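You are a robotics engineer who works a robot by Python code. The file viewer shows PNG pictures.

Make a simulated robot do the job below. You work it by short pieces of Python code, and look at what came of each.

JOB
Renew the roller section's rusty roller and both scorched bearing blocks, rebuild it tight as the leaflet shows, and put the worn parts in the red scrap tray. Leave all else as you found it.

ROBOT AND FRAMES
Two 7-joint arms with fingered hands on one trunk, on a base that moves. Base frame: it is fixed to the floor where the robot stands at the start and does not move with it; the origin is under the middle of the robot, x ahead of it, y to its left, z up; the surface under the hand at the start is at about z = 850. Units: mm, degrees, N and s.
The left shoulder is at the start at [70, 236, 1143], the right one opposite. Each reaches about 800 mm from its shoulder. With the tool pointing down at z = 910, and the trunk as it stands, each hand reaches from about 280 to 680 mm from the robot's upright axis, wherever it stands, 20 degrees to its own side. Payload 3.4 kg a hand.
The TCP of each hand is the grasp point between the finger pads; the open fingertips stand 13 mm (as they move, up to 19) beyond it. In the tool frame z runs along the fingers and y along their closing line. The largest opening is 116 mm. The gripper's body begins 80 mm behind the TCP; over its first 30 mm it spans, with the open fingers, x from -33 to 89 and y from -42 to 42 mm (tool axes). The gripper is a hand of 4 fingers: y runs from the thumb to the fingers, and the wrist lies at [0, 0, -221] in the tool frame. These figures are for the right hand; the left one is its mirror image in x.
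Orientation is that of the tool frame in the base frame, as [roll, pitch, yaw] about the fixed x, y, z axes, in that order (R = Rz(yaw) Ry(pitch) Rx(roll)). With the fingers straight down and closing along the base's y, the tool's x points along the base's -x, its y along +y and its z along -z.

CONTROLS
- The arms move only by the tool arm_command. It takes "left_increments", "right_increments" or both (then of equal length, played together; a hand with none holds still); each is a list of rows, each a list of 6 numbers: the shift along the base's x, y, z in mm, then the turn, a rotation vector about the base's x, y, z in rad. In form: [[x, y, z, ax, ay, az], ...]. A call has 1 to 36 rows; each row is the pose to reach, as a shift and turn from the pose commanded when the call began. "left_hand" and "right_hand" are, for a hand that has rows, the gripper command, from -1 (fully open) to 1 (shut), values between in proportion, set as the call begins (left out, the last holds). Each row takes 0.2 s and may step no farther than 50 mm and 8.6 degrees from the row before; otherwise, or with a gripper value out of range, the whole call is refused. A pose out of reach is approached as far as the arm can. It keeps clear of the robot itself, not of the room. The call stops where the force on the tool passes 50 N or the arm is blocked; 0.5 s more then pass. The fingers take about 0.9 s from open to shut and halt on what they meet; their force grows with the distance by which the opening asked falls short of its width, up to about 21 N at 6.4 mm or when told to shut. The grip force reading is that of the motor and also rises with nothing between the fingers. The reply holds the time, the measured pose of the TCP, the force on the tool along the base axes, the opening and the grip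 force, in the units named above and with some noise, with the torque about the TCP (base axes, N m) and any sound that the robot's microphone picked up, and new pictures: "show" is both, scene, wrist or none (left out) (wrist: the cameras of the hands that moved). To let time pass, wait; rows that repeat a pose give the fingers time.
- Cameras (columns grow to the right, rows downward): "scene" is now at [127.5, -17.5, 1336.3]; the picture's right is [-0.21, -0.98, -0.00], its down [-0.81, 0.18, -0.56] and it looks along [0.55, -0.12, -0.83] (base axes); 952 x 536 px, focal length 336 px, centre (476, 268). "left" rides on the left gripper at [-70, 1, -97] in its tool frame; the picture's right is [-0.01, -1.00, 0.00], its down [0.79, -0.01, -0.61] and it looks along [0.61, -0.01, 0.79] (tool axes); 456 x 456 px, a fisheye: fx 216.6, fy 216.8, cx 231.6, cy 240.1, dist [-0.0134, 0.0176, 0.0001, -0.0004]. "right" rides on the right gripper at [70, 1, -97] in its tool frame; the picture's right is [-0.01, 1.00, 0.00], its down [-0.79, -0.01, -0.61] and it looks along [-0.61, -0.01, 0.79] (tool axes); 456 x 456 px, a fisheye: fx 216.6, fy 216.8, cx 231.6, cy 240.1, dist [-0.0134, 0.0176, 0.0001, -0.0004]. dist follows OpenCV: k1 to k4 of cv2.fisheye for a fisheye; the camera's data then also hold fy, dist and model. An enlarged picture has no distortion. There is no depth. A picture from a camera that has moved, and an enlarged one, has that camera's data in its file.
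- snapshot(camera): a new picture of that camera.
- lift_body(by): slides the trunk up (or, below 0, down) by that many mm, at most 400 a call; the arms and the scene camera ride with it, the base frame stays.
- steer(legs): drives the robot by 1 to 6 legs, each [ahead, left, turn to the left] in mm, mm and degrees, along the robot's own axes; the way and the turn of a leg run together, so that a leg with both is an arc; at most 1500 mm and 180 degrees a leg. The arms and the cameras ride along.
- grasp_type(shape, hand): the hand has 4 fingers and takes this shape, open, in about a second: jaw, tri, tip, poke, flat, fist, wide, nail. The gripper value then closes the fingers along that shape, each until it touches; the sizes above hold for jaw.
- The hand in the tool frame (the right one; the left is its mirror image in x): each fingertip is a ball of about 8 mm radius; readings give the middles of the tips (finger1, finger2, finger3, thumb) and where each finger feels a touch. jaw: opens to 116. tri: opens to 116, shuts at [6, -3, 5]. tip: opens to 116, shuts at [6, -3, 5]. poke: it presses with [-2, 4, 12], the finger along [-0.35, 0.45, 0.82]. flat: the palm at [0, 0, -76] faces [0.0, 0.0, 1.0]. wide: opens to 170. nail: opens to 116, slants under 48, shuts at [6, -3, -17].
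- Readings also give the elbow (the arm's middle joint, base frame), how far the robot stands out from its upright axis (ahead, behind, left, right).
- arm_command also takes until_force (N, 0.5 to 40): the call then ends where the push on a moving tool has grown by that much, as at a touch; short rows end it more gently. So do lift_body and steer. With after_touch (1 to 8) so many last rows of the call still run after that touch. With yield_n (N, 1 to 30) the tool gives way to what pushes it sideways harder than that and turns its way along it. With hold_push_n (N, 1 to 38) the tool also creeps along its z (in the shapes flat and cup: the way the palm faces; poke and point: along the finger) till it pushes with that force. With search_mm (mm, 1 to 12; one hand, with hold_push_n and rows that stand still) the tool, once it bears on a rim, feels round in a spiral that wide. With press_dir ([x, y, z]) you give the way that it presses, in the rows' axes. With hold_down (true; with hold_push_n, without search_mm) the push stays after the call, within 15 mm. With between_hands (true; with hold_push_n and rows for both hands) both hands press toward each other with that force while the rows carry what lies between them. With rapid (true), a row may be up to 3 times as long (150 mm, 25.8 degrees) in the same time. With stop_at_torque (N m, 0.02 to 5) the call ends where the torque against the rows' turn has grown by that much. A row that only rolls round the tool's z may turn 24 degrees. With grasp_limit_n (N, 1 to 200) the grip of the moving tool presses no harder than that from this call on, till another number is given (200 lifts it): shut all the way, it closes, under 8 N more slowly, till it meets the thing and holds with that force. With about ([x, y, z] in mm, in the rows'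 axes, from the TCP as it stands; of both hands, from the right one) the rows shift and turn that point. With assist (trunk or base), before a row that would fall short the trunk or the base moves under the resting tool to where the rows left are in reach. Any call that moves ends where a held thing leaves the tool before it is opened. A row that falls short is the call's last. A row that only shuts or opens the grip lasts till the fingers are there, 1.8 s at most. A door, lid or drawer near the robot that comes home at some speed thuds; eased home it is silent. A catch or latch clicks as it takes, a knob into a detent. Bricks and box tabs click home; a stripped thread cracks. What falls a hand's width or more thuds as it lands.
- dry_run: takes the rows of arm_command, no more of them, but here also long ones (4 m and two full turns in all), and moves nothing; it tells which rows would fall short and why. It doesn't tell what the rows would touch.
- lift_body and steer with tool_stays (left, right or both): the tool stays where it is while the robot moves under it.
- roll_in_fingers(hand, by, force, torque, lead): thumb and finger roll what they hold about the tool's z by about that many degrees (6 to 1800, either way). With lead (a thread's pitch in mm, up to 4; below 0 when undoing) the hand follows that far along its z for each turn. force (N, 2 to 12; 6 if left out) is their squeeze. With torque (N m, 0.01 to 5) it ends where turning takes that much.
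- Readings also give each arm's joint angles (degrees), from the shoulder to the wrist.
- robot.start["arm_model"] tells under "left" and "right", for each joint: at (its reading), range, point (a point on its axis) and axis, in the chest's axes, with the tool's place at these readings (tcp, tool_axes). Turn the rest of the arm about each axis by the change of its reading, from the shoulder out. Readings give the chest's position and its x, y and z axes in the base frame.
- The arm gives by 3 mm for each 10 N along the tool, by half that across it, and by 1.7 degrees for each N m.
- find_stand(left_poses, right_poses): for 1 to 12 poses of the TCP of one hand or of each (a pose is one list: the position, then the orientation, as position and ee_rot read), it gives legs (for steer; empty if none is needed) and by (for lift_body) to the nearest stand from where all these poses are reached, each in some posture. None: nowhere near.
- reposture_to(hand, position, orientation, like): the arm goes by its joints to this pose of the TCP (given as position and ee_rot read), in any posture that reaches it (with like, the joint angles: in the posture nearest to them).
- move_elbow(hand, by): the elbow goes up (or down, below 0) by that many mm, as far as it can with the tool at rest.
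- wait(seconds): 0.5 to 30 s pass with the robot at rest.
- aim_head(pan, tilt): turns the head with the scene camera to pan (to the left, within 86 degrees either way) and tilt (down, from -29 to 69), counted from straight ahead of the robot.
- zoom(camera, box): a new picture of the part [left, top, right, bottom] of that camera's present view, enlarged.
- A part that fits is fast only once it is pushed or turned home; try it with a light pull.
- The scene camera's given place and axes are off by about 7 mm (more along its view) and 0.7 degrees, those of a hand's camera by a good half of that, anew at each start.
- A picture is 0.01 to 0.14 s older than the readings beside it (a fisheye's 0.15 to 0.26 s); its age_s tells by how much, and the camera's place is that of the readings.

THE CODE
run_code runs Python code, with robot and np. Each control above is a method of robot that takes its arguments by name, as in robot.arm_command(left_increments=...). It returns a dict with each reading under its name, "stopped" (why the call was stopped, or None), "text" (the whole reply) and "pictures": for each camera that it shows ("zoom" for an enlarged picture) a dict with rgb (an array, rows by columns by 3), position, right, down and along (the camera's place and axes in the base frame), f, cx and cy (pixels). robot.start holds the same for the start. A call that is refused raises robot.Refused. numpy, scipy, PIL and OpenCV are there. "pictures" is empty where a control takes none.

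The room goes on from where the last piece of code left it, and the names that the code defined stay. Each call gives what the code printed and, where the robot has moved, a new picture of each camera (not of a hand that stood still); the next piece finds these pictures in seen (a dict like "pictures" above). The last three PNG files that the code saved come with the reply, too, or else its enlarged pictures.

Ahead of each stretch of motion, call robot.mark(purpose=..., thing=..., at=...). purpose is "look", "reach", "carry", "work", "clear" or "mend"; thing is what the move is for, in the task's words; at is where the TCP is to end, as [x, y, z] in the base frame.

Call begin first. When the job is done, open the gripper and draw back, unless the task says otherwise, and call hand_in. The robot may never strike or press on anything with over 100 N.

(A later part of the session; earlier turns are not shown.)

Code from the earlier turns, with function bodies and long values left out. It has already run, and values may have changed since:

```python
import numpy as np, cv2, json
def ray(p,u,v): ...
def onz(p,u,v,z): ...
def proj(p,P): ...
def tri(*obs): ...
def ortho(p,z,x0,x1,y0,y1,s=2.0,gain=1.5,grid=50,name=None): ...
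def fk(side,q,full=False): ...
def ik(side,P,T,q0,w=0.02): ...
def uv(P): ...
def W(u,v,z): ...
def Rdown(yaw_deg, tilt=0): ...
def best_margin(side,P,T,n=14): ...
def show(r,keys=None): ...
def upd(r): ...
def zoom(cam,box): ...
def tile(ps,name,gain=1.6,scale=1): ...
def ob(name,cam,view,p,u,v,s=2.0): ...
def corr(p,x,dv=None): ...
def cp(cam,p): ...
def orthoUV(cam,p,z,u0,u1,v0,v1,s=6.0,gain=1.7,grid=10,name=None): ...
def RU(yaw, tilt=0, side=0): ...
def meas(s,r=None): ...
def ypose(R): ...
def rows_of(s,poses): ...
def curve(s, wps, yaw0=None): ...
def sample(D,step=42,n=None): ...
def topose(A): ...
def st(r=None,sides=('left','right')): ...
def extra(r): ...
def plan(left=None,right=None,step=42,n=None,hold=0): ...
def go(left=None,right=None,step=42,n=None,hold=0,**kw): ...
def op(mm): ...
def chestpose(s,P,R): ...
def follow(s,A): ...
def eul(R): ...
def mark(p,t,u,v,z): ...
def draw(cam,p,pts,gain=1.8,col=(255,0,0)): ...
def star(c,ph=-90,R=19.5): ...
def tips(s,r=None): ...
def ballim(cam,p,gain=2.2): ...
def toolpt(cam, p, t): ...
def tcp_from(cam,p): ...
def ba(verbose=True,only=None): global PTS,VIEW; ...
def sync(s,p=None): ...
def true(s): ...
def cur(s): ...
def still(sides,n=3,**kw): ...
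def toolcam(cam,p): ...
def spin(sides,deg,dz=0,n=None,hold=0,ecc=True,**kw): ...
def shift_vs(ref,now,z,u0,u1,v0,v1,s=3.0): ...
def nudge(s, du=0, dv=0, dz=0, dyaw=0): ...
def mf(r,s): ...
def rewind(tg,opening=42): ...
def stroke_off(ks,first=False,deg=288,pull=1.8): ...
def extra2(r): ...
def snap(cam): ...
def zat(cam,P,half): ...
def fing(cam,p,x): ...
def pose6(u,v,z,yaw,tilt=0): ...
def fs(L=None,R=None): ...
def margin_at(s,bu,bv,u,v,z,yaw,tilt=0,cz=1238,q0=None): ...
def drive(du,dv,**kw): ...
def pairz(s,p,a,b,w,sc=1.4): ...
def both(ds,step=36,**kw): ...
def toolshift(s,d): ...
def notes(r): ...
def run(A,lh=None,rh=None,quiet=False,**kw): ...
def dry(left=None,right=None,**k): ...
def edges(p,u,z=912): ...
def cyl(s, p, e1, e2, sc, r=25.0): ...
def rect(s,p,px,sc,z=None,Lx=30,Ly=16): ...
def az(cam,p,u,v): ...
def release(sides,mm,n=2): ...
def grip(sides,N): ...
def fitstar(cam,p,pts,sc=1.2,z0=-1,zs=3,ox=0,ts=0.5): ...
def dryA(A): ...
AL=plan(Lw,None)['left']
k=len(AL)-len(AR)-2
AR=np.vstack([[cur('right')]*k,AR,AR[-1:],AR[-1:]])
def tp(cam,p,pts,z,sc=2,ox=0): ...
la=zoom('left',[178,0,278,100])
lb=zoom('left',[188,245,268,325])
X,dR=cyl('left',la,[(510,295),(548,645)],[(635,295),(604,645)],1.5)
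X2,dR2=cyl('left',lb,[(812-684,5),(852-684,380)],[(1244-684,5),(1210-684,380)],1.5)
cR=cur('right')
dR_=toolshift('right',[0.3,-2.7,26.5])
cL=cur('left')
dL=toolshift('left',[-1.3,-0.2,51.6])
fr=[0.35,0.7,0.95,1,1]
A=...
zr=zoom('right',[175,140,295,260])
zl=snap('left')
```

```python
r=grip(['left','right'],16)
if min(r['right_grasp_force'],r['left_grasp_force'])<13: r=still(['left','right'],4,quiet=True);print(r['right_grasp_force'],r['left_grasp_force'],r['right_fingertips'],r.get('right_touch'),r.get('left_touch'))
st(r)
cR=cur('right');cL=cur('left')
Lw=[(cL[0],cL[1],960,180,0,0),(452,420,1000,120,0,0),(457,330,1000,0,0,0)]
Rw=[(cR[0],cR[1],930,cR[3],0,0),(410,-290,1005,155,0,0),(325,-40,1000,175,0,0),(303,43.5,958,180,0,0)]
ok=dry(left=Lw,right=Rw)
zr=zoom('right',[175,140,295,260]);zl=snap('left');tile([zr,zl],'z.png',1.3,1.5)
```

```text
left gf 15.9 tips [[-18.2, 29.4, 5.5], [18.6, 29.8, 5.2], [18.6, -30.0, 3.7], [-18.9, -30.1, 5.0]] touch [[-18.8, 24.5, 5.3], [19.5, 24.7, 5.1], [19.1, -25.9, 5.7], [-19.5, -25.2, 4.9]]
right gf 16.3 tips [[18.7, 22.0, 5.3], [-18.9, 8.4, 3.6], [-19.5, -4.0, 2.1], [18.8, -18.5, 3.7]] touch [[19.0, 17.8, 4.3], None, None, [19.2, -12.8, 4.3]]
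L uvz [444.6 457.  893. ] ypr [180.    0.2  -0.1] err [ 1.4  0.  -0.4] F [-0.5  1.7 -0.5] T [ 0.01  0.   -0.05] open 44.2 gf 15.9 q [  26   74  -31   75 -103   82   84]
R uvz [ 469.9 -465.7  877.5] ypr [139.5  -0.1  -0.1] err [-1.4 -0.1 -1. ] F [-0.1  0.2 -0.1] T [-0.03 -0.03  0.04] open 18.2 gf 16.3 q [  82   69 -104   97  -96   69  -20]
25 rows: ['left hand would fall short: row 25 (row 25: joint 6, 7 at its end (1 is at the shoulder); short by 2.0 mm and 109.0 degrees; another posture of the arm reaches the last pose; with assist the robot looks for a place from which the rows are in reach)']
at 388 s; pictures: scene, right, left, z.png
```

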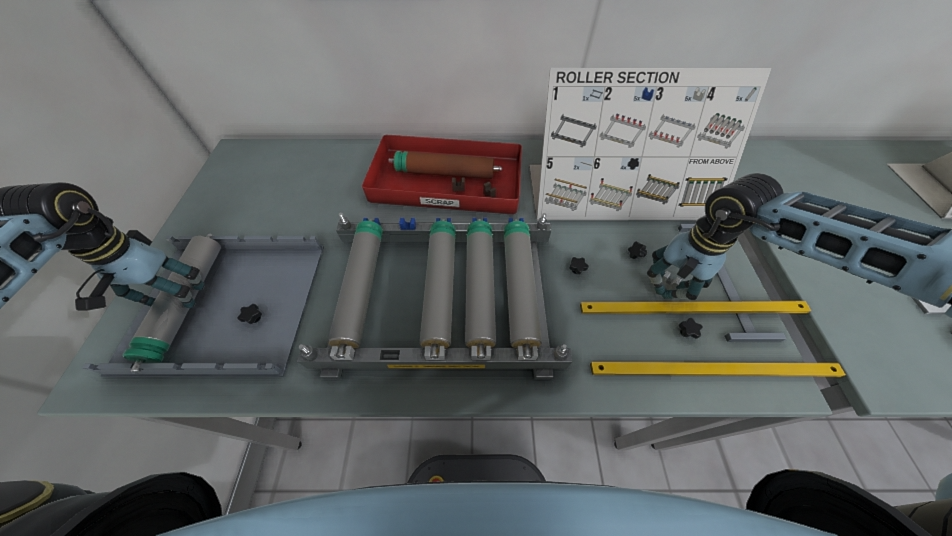

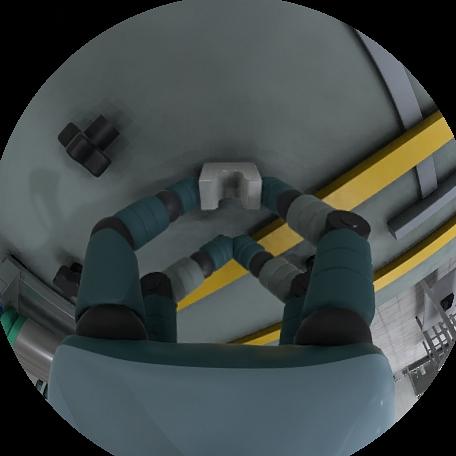

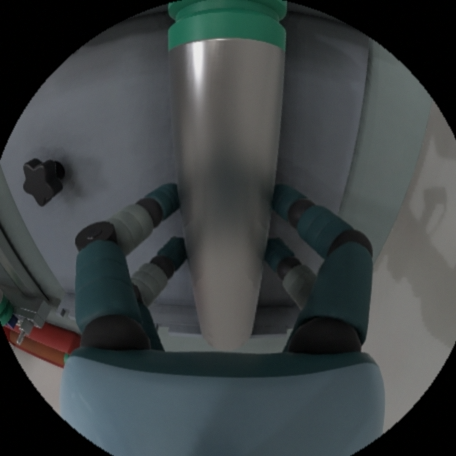

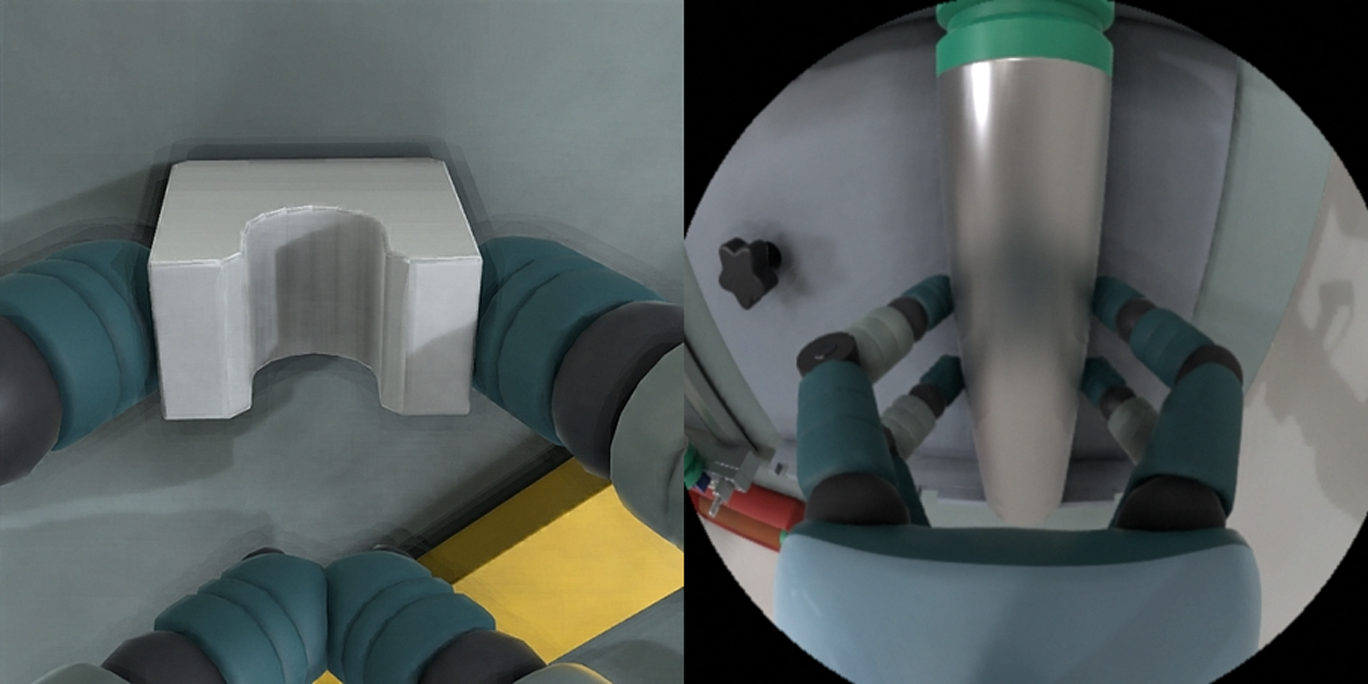

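```python
Lw=[(cL[0],cL[1],960,180,0,0),(452,420,1000,120,0,0),(457,330,1000,12,0,0)]
if dry(left=Lw,right=Rw):
    mark('carry','white bearing block',303,43.5,958)
    r=go(left=Lw,right=Rw,hold=1)
    zr=zoom('right',[185,110,285,210]);tile([zr],'z.png',1.4,2)
```

```text
24 rows: ['every row is in reach']
   left_touch [[-18.8, 24.6, 5.7], [18.6, 25.4, 5.6], [19.5, -24.4, 5.3], [-19.1, -25.5, 5.4]]
   right_touch [[18.6, 16.3, 3.9], None, None, [19.4, -13.7, 4.1]]
L uvz [ 459.6  329.1 1001. ] ypr [11.7 -0.1 -0.2] err [ 2.6 -0.9  1. ] F [ 0.3  0.8 -5.3] T [-0.01 -0.04 -0.01] open 44.2 gf 16.3 q [  40   74  -34   99 -101   99  -60]
R uvz [302.2  44.3 954.8] ypr [179.7   0.2  -0. ] err [-0.8  0.8 -3.2] F [-0.5  0.2 -0.7] T [-0.01  0.02 -0.01] open 18.0 gf 16.4 q [ 87 -11 -98  94 -94  83  15]
at 394 s; pictures: scene, right, left, z.png
```

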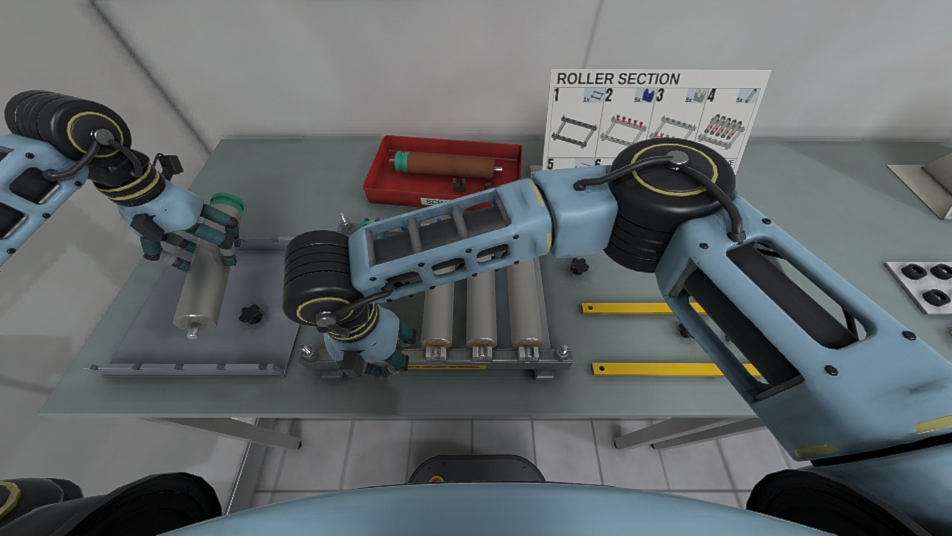

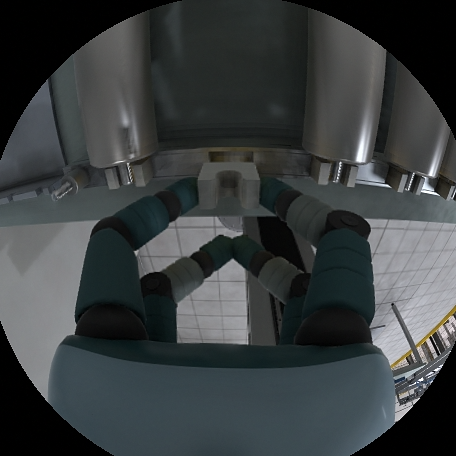

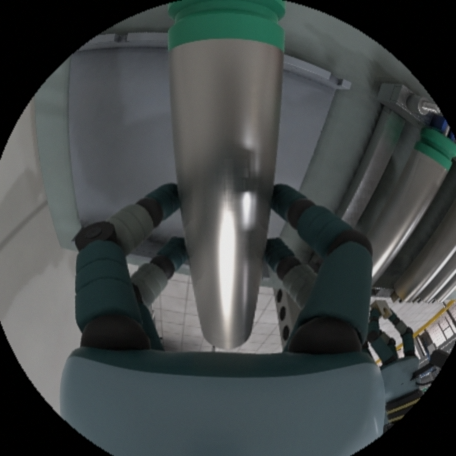

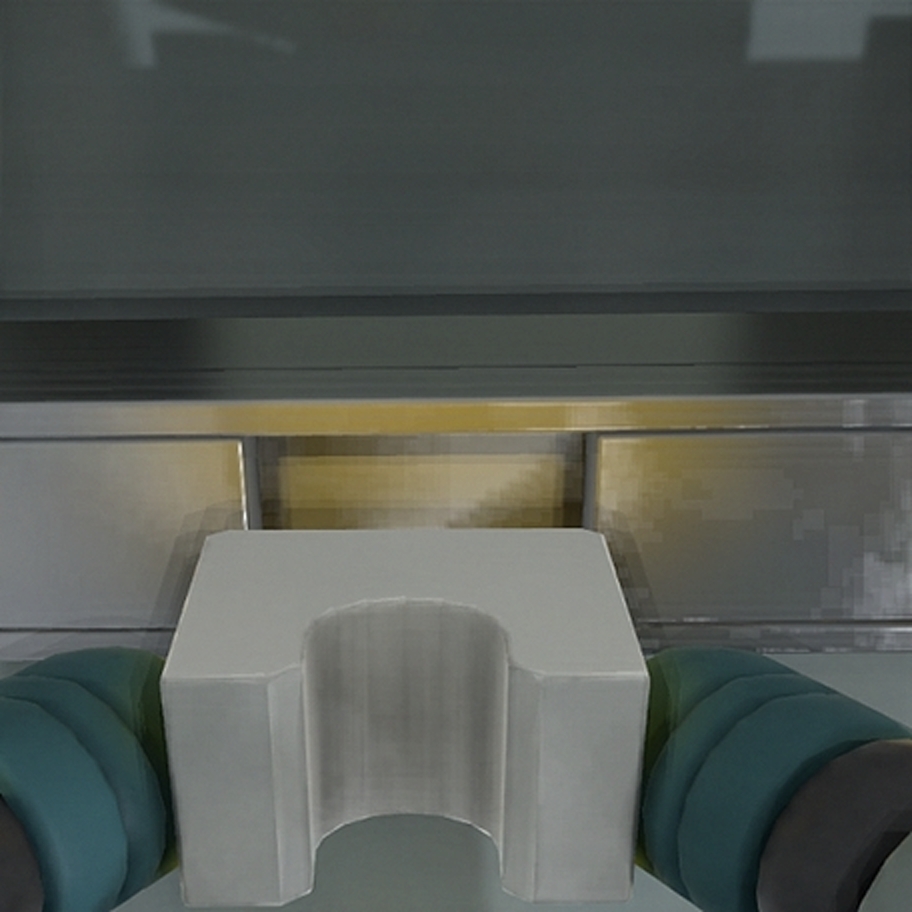

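```python
cB,aB=rect('right',zr,[(161,679),(649,677),(632,903),(185,905)],2)
P=tp('right',zr,[(242,437),(598,432),(0,439),(912,428),(0,629),(912,621)],49.5);print(P.round(1))
B=tp('right',zr,[(205,536),(605,533)],cB[2]+28.5);print(B.round(1))
print('pocket centre',(P[2:,0].mean()).round(1),P[:2,1].mean().round(1),'rail angle',np.degrees(np.arctan2(P[3,1]-P[2,1],P[3,0]-P[2,0])).round(1))
print('block foot centre',(B[:,0].mean()-8).round(1),B[:,1].mean().round(1),np.degrees(np.arctan2(B[1,1]-B[0,1],B[1,0]-B[0,0])).round(1))
```

```text
centre [19.4  1.  -1.4] sides [30.1 15.7 30.2 15.8] angle -89.8
[[ 28.9 -13.6  49.5]
 [ 29.1  17.1  49.5]
 [ 29.  -34.5  49.5]
 [ 29.2  44.   49.5]
 [ 12.4 -37.3  49.5]
 [ 12.4  46.9  49.5]]
[[ 27.4 -14.5  27.1]
 [ 27.3  15.8  27.1]]
pocket centre 20.7 1.7 rail angle 89.8
block foot centre 19.3 0.7 90.1
at 394 s; pictures: none, as the robot has not moved
```

```python
c=cur('right');d=toolshift('right',[1.4,1.0,18])
mark('carry','white bearing block',c[0]+1,c[1]-1,921)
r=run({'right':np.array([c+np.r_[d[:2]*f1,d[2]*f,0.3,0,0] for f1,f in [(1,0.5),(1,0.9),(1,1),(1,1)]])})
zr=zoom('right',[185,120,285,220]);tile([zr],'z.png',1.4,2)
```

```text
right_touch [[19.0, 15.9, 4.1], None, None, [18.5, -13.7, 3.9]]
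R uvz [303.9  43.7 936.7] ypr [-179.8    0.1   -0.1] err [-0.5  1.2 -3.3] F [ 0.4  0.2 -0.5] T [ 0.    0.   -0.02] open 18.0 gf 15.6 q [  86  -11 -100   92  -95   81   14]
at 395 s; pictures: scene, right, z.png
```

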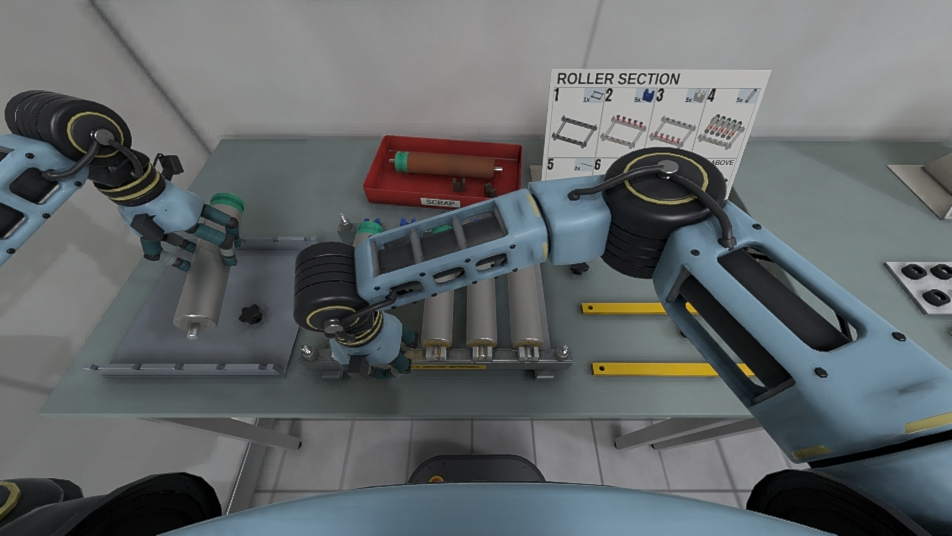

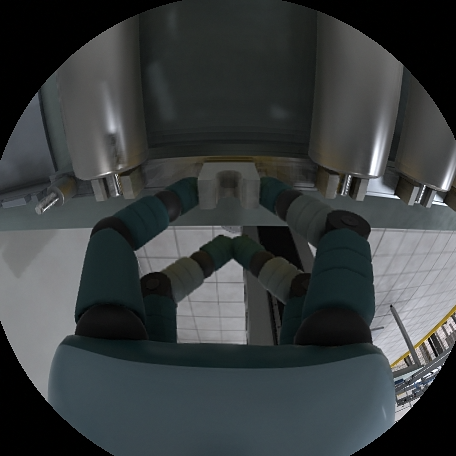

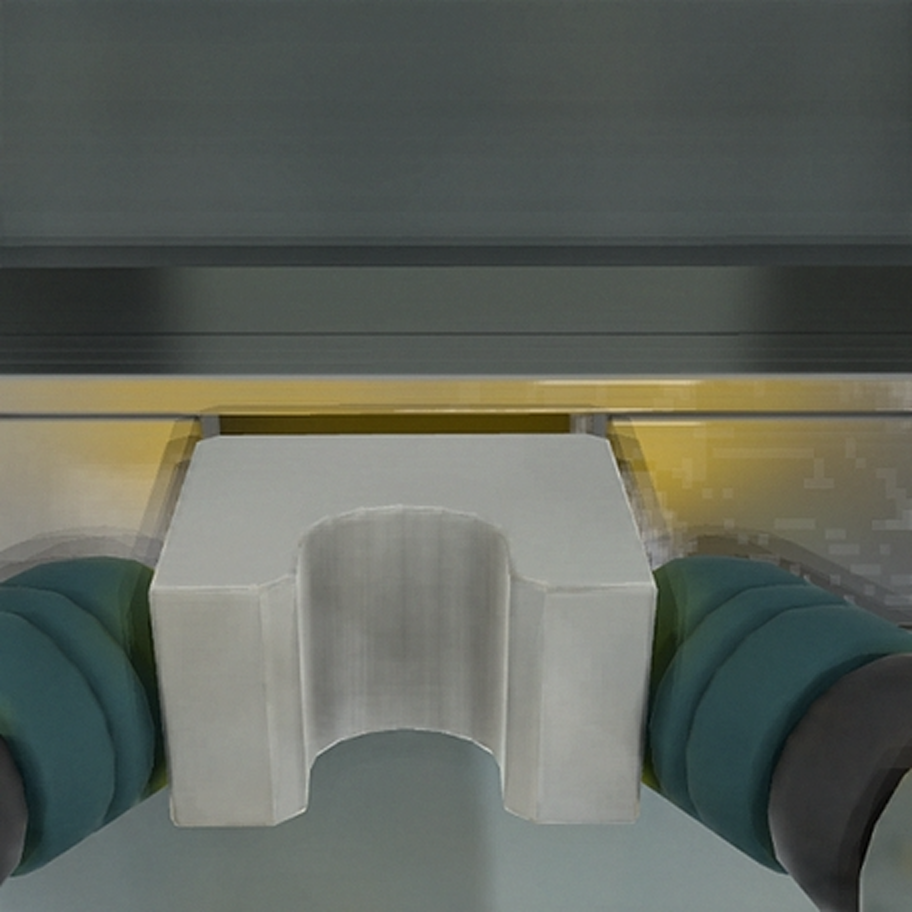

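```python
P=tp('right',zr,[(200,414),(609,414)],31.4);B=tp('right',zr,[(195,441),(610,441)],27.1)
dx=P[:,0].mean()-8.4-(B[:,0].mean()-8);dy=P[:,1].mean()-B[:,1].mean();print(P.round(1),B.round(1),dx,dy)
assert abs(dx)<1.5 and abs(dy)<1.5
c=cur('right');d=toolshift('right',[dx+0.2,dy,0])
r=run({'right':np.array([c+np.r_[d[:2],-z_,0,0,0] for z_ in [0.5,2,4,6,9,12,14,16,18,20]])},until_force=6)
zr=zoom('right',[185,120,285,220]);tile([zr],'z.png',1.4,2)
```

```text
[[ 28.1 -14.5  31.4]
 [ 27.8  16.   31.4]] [[ 27.4 -14.5  27.1]
 [ 27.2  15.7  27.1]] 0.2769781386554868 0.10858566562739913
STOPPED: stopped in row 7 (right hand): the force on the tool changed by as much as was asked; the commanded pose now lies on the row's line, as far along as the tool got
   right_touch [[19.2, 16.1, 4.2], None, None, [19.6, -13.8, 4.2]]
R uvz [303.9  43.6 932.2] ypr [-179.8    0.2    0. ] err [0. 0. 0.] F [-0.9  0.8  0.7] T [ 0.02 -0.    0.02] open 18.1 gf 16.2 q [  85  -11 -101   93  -96   80   14]
at 397 s; pictures: scene, right, z.png
```

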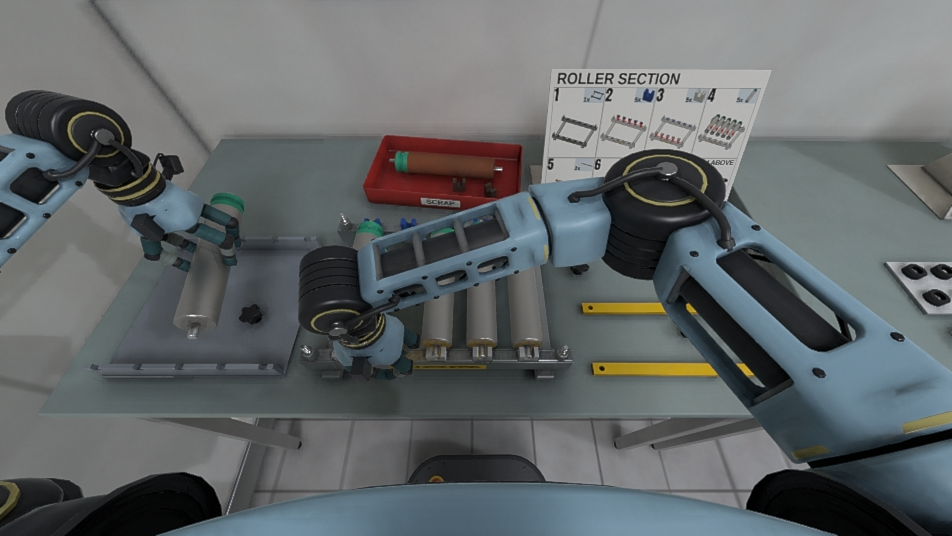

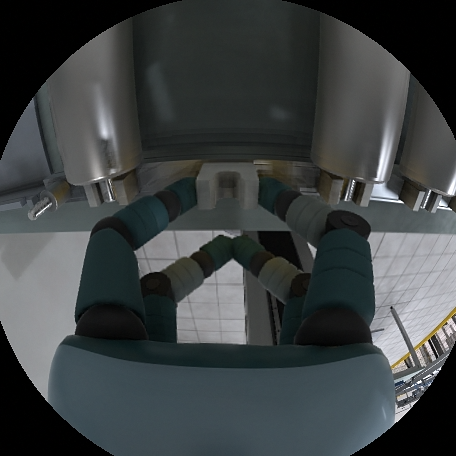

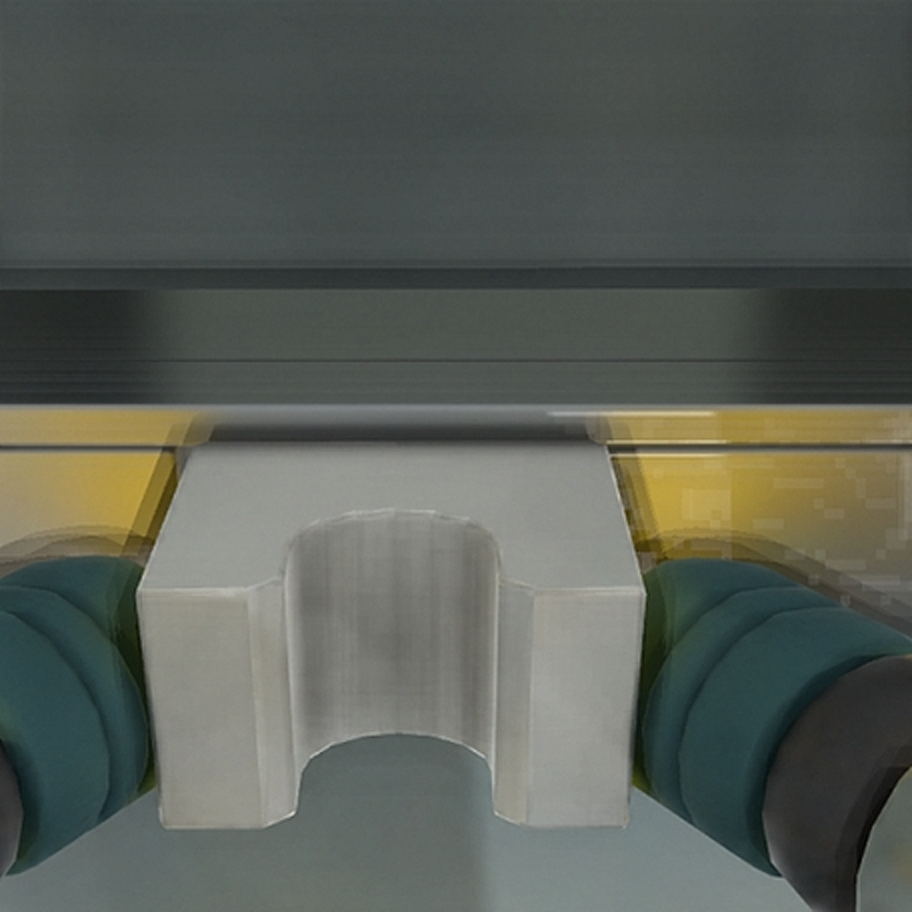

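```python
c=cur('right');d=toolshift('right',[-0.8,-0.3,0])
r=run({'right':np.array([c+np.r_[d[:2],-z_,0,0,0] for z_ in [-1,-1,1,3,5,8,10,12,14]])},until_force=8)
zr=zoom('right',[185,120,285,220]);tile([zr],'z.png',1.4,2)
```

```text
STOPPED: stopped in row 9 (right hand): the force on the tool changed by as much as was asked; the commanded pose now lies on the row's line, as far along as the tool got
   right_touch [[18.6, 15.7, 4.6], None, None, [19.6, -13.7, 4.0]]
R uvz [302.3  43.8 921. ] ypr [-179.8    0.2    0. ] err [0. 0. 0.] F [0.2 0.1 0.9] T [ 0.04 -0.02 -0.02] open 18.0 gf 15.6 q [  84  -11 -102   92  -96   79   14]
at 400 s; pictures: scene, right, z.png
```

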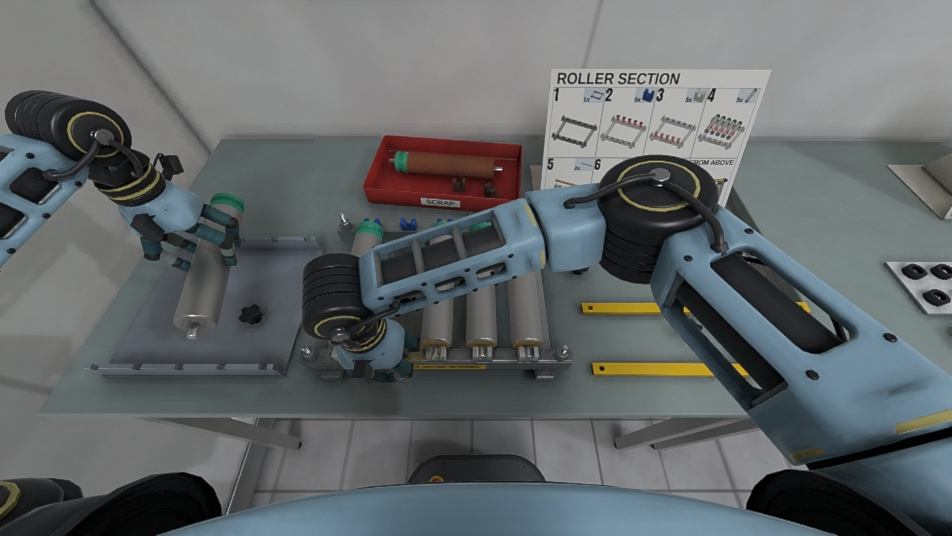

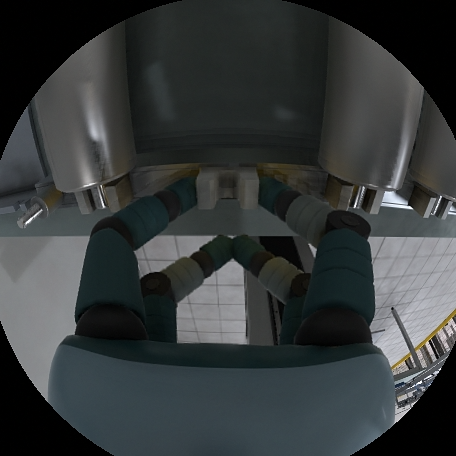

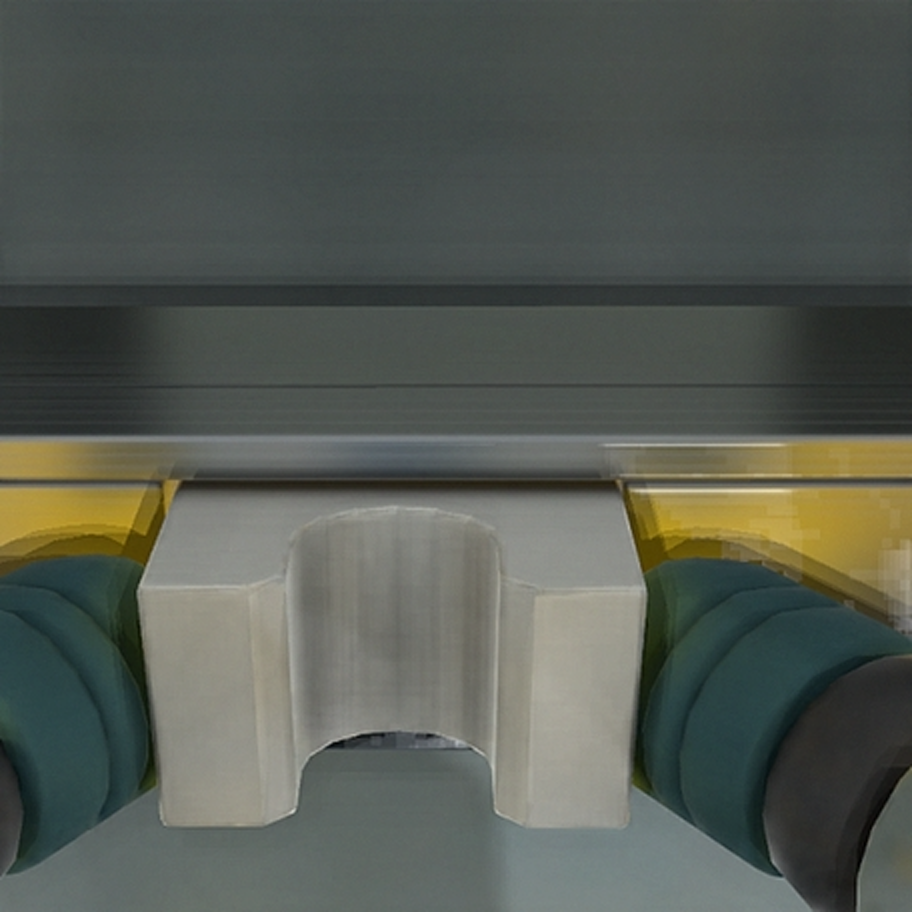

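```python
c=cur('right');mark('clear','white bearing block',c[0],c[1],c[2])
r=release(['right'],42,3)
zw=zoom('right',[70,110,390,260]);tile([zw],'zw.png',1.5,2.2)
assert r.get('right_touch') is None and r['right_opening']>37
Rw=[(c[0]+2,c[1],985,180,0,0),(390,-200,1020,145,0,0),(413,-596,950,90,0,0)]
Lw=[(456,150,1000,3,0,0),(455,43.5,972,0,0,0)]
AR=plan(None,Rw,hold=1)['right'];AL=plan(Lw,None,hold=1)['left'];k=len(AR)-len(AL);print(len(AR),len(AL))
AL=np.vstack([[cur('left')]*k,AL])
if k>=6 and dryA({'left':AL,'right':AR}):
    mark('carry','new roller',455,43.5,972)
    r=run({'left':AL,'right':AR})
    s1=zat('scene',W(585,43.5,940),30);s2=zat('scene',W(325,43.5,940),36);tile([s1,s2],'zs.png',1.3,0.8)
```

```text
right open 43.0 gf 0.0 touch [None, None, None, [16.3, -31.7, 13.6]]
Traceback (most recent call last):
  File "code147", line 4, in <module>
    assert r.get('right_touch') is None and r['right_opening']>37
           ^^^^^^^^^^^^^^^^^^^^^^^^^^^^^^^^^^^^^^^^^^^^^^^^^^^^^^
AssertionError
at 402 s; pictures: scene, right, zw.png
```

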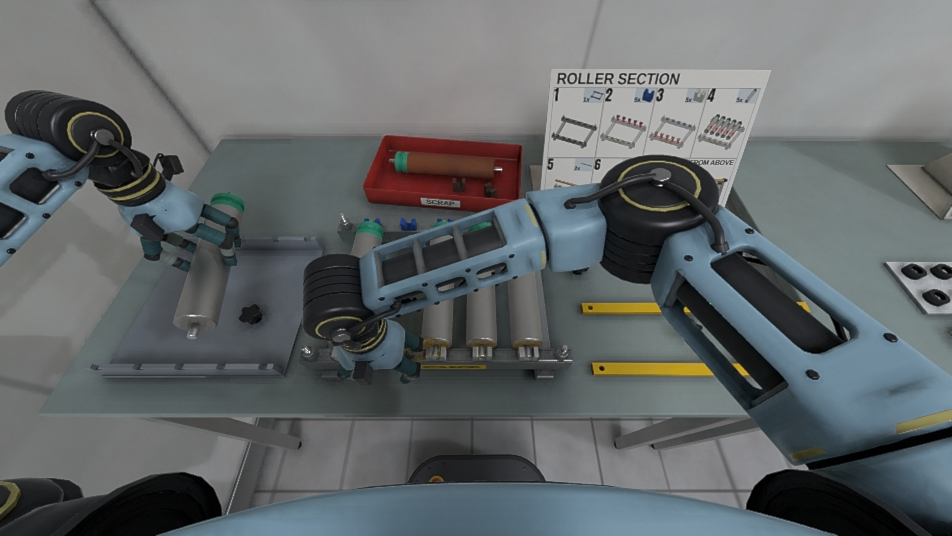

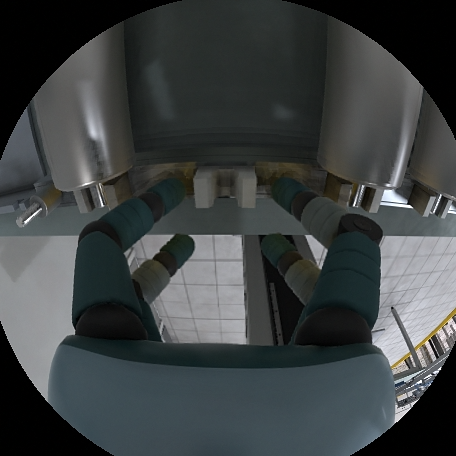

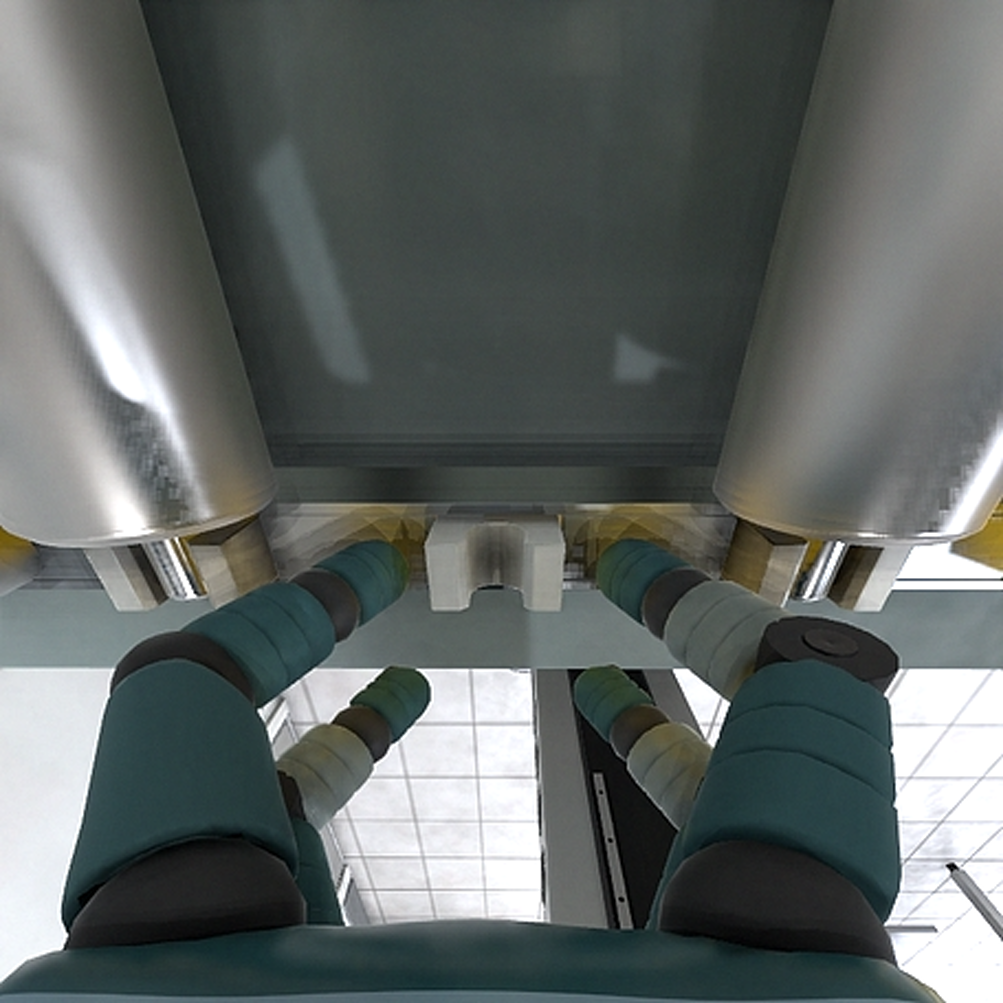

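```python
Rw=[(c[0]+2,c[1],985,180,0,0),(390,-200,1020,145,0,0),(413,-596,950,90,0,0)]
Lw=[(456,150,1000,3,0,0),(455,43.5,972,0,0,0)]
AR=plan(None,Rw,hold=1)['right'];AL=plan(Lw,None,hold=1)['left'];k=len(AR)-len(AL);print(len(AR),len(AL))
AL=np.vstack([[cur('left')]*k,AL])
if k>=6 and dryA({'left':AL,'right':AR}):
    mark('carry','new roller',455,43.5,972)
    r=run({'left':AL,'right':AR})
    s1=zat('scene',W(585,43.5,940),30);s2=zat('scene',W(325,43.5,940),36);tile([s1,s2],'zs.png',1.3,0.8)
```

```text
20 9
20 rows: ['every row is in reach']
   left_touch [[-18.7, 24.8, 5.1], [18.8, 24.3, 4.8], [19.0, -25.1, 5.2], [-19.4, -25.1, 4.9]]
L uvz [454.9  40.4 972.8] ypr [-0.4 -0.3  0. ] err [-0.1 -3.1  0.8] F [ 0.4  0.1 -4.8] T [-0.01  0.01 -0.03] open 44.1 gf 16.2 q [  61   40  -64  109 -109  103  -28]
R uvz [ 414.1 -598.1  948.6] ypr [89.8  0.   0.1] err [ 1.1 -2.1 -1.4] F [ 0.9  0.6 -0.7] T [0.01 0.03 0.02] open 41.6 gf 0.1 q [ 83  90 -94  98 -92  79   8]
at 408 s; pictures: scene, right, left, zs.png
```

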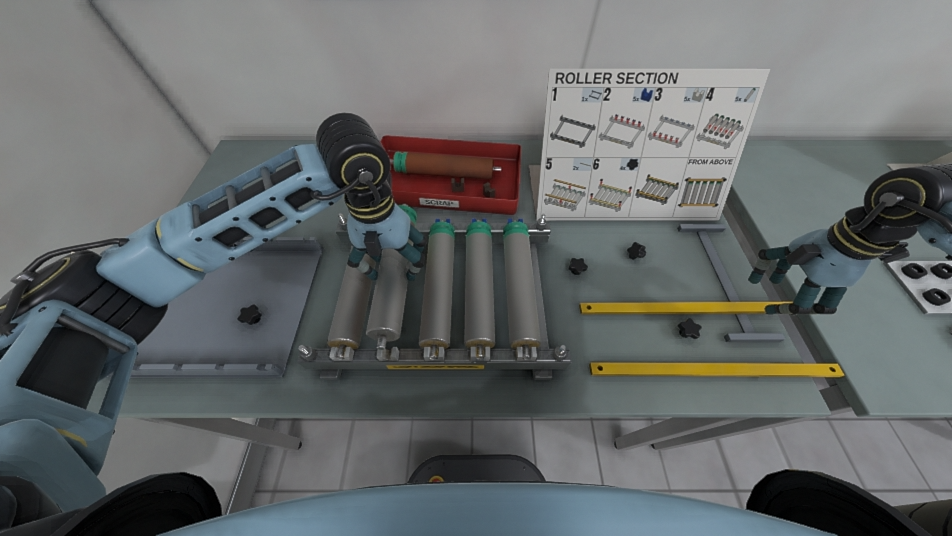

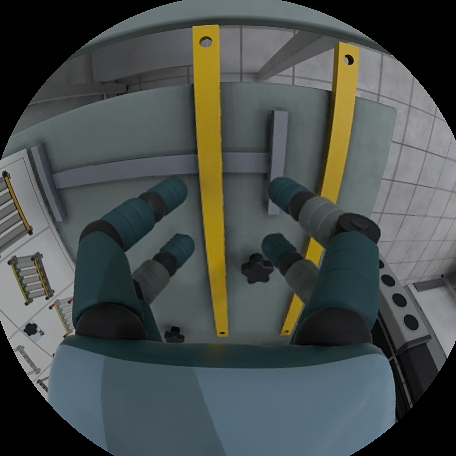

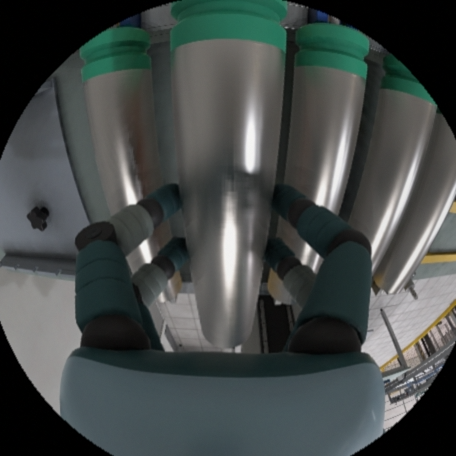

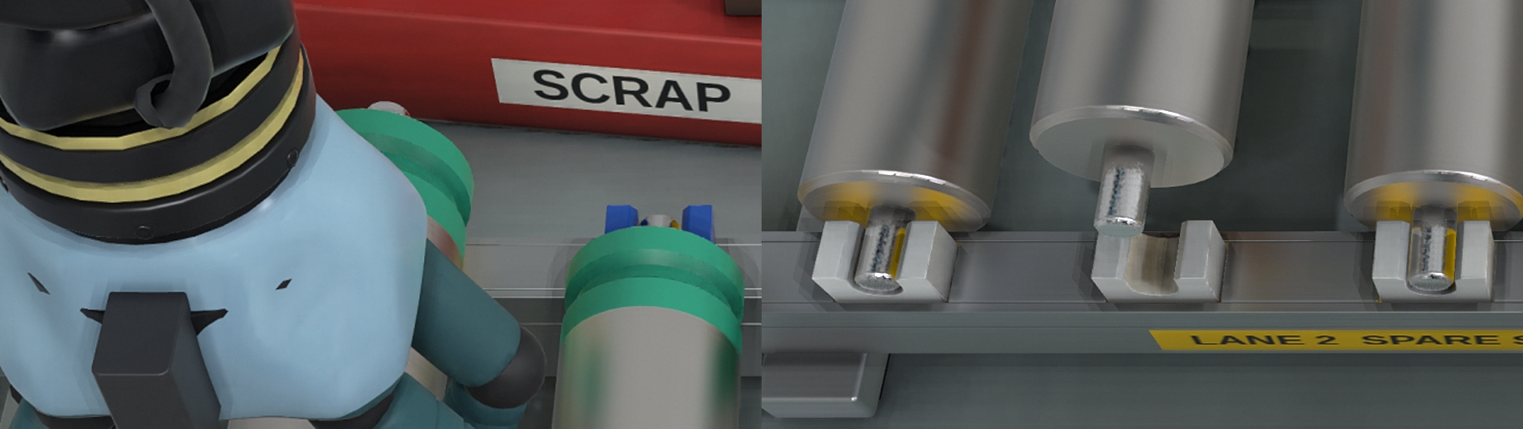

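```python
pl=snap('left');tile([pl],'z.png',1.5,3)
```

```text
at 408 s; pictures: z.png
```

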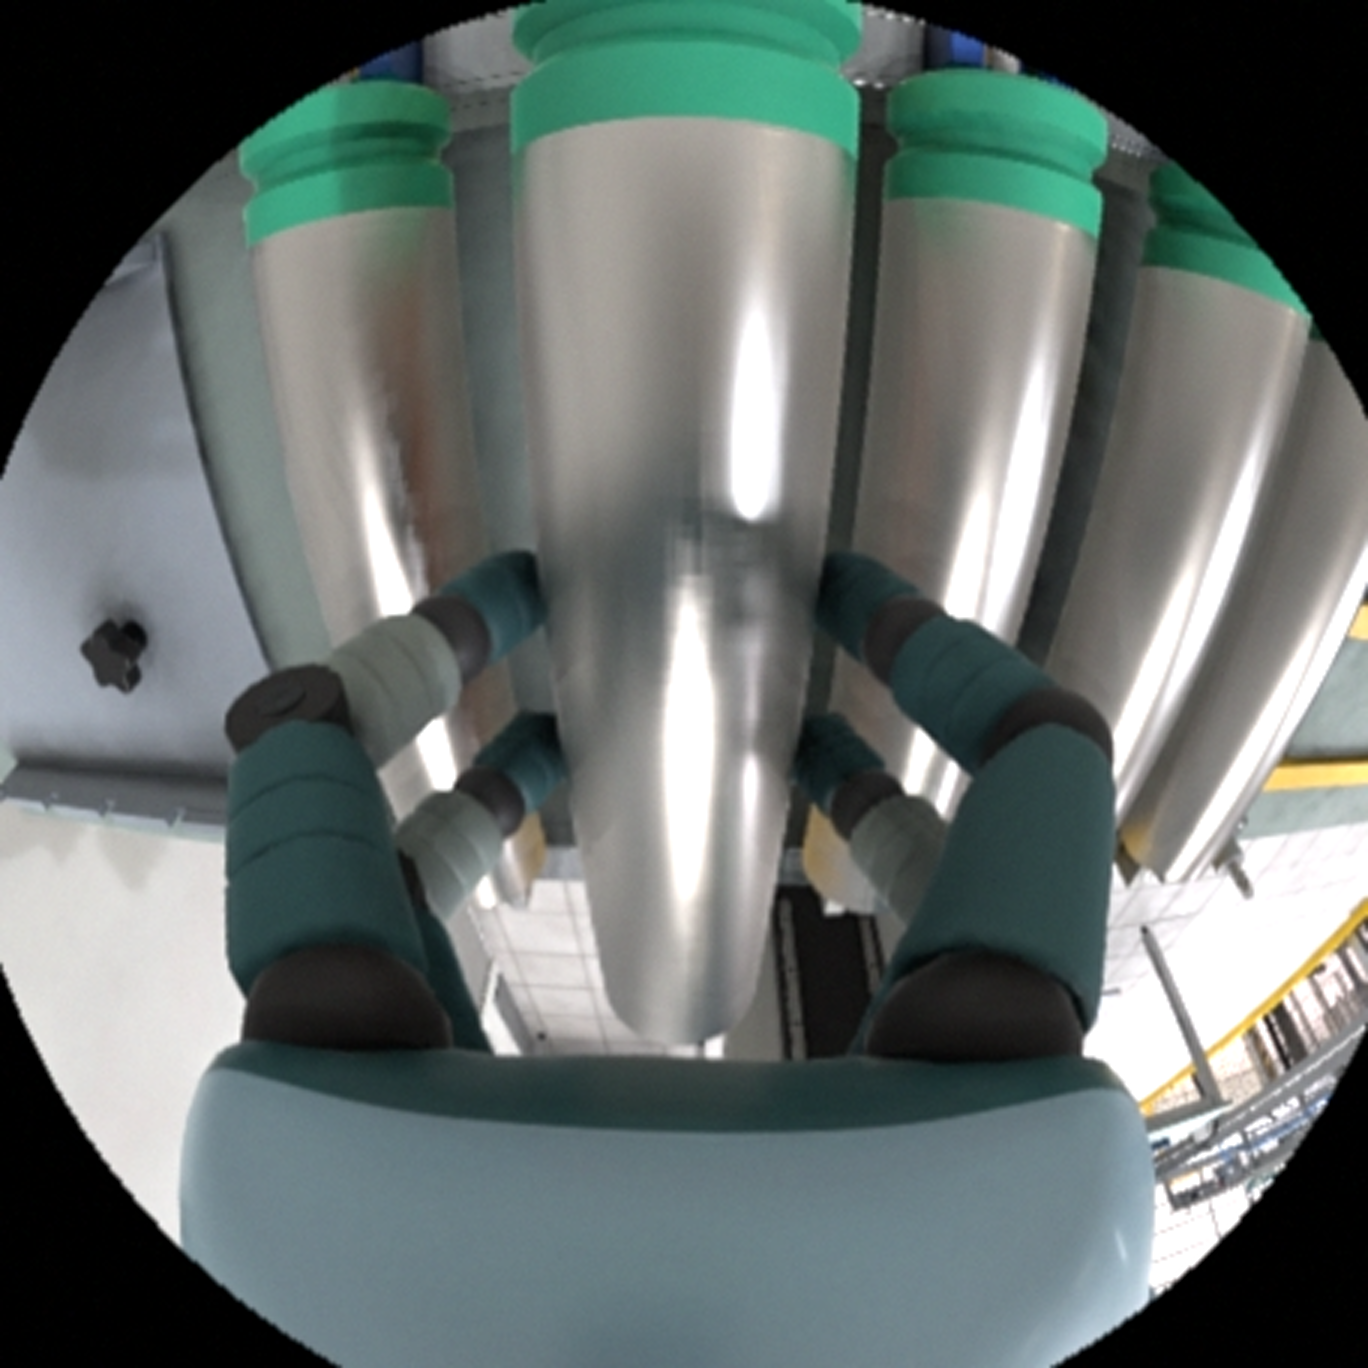

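```python
def hitcyl(s,p,px,X,d,sc,r=25.):
    q=toolcam(s,p);o,w=ray(q,px[0]/sc,px[1]/sc);d=d/np.linalg.norm(d)
    a=w-(w@d)*d;b=(o-X)-((o-X)@d)*d
    t=np.roots([a@a,2*a@b,b@b-r*r]).real.min();return (o+t*w).round(1)
H=cyl('left',pl,[(512,155),(606,985)],[(857,155),(757,985)],3)
NLr=cyl('left',pl,[(249,248),(330,640)],[(455,210),(543,850)],3)
NRr=cyl('left',pl,[(883,205),(804,850)],[(1100,240),(1018,640)],3)
print(H,NLr,NRr)
print([hitcyl('left',pl,p_,*H,3) for p_ in [(600,122),(685,116),(770,124)]])
print([hitcyl('left',pl,p_,*NLr,3) for p_ in [(320,219),(400,207)]])
print([hitcyl('left',pl,p_,*NRr,3) for p_ in [(940,198),(1020,210)]])
q=cp('scene',s2)
for px,z_ in [((1120,229),967),((876,283),916),((1433,283),916)]:
    print(uv(onz(q,(px[0]-762)/0.8,px[1]/0.8,z_)))
```

```text
(array([ 0. , -0.3,  8.3]), array([1.   , 0.004, 0.013])) (array([ 0. , 78.8, 56.2]), array([1.   , 0.005, 0.005])) (array([  0. , -69. ,  53.9]), array([ 1.   , -0.004,  0.008]))
[array([-92.2,   8.5, -16.2]), array([-92.1,  -1.3, -17.9]), array([-92. , -11. , -15.7])]
[array([-94.7,  72.9,  31.3]), array([-94.7,  58.6,  40.3])]
[array([-94.6, -50. ,  36.5]), array([-94.4, -63.9,  28.6])]
[311.9  40.8 967. ]
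[316.1 118.4 916. ]
[315.4 -30.1 916. ]
at 408 s; pictures: none, as the robot has not moved
```

```python
c=cur('left')
mark('carry','new roller',c[0]+3,c[1]+4,922)
A=np.array([c+[3*f1,4*f1,-dz,0.4*f1,0,0] for f1,dz in [(0.7,6),(1,15),(1,24),(1,31),(1,33),(1,33)]])
r=run({'left':A},until_force=8)
s1=zat('scene',W(590,43.5,925),30);s2=zat('scene',W(325,43.5,925),36);tile([s1,s2],'zs.png',1.3,0.8)
pl=snap('left');tile([pl],'z.png',1.5,2)
```

```text
left_touch [[-18.7, 24.0, 4.8], [19.0, 23.9, 4.4], [19.0, -24.6, 5.2], [-18.9, -24.7, 4.9]]
L uvz [460.3  47.  940.2] ypr [ 0.  -0.   0.1] err [ 2.3 -0.5  1.2] F [ 0.5  0.3 -5.6] T [-0.01 -0.01 -0.01] open 44.1 gf 16.4 q [  58   41  -66  107 -112   99  -30]
at 410 s; pictures: scene, left, zs.png, z.png
```

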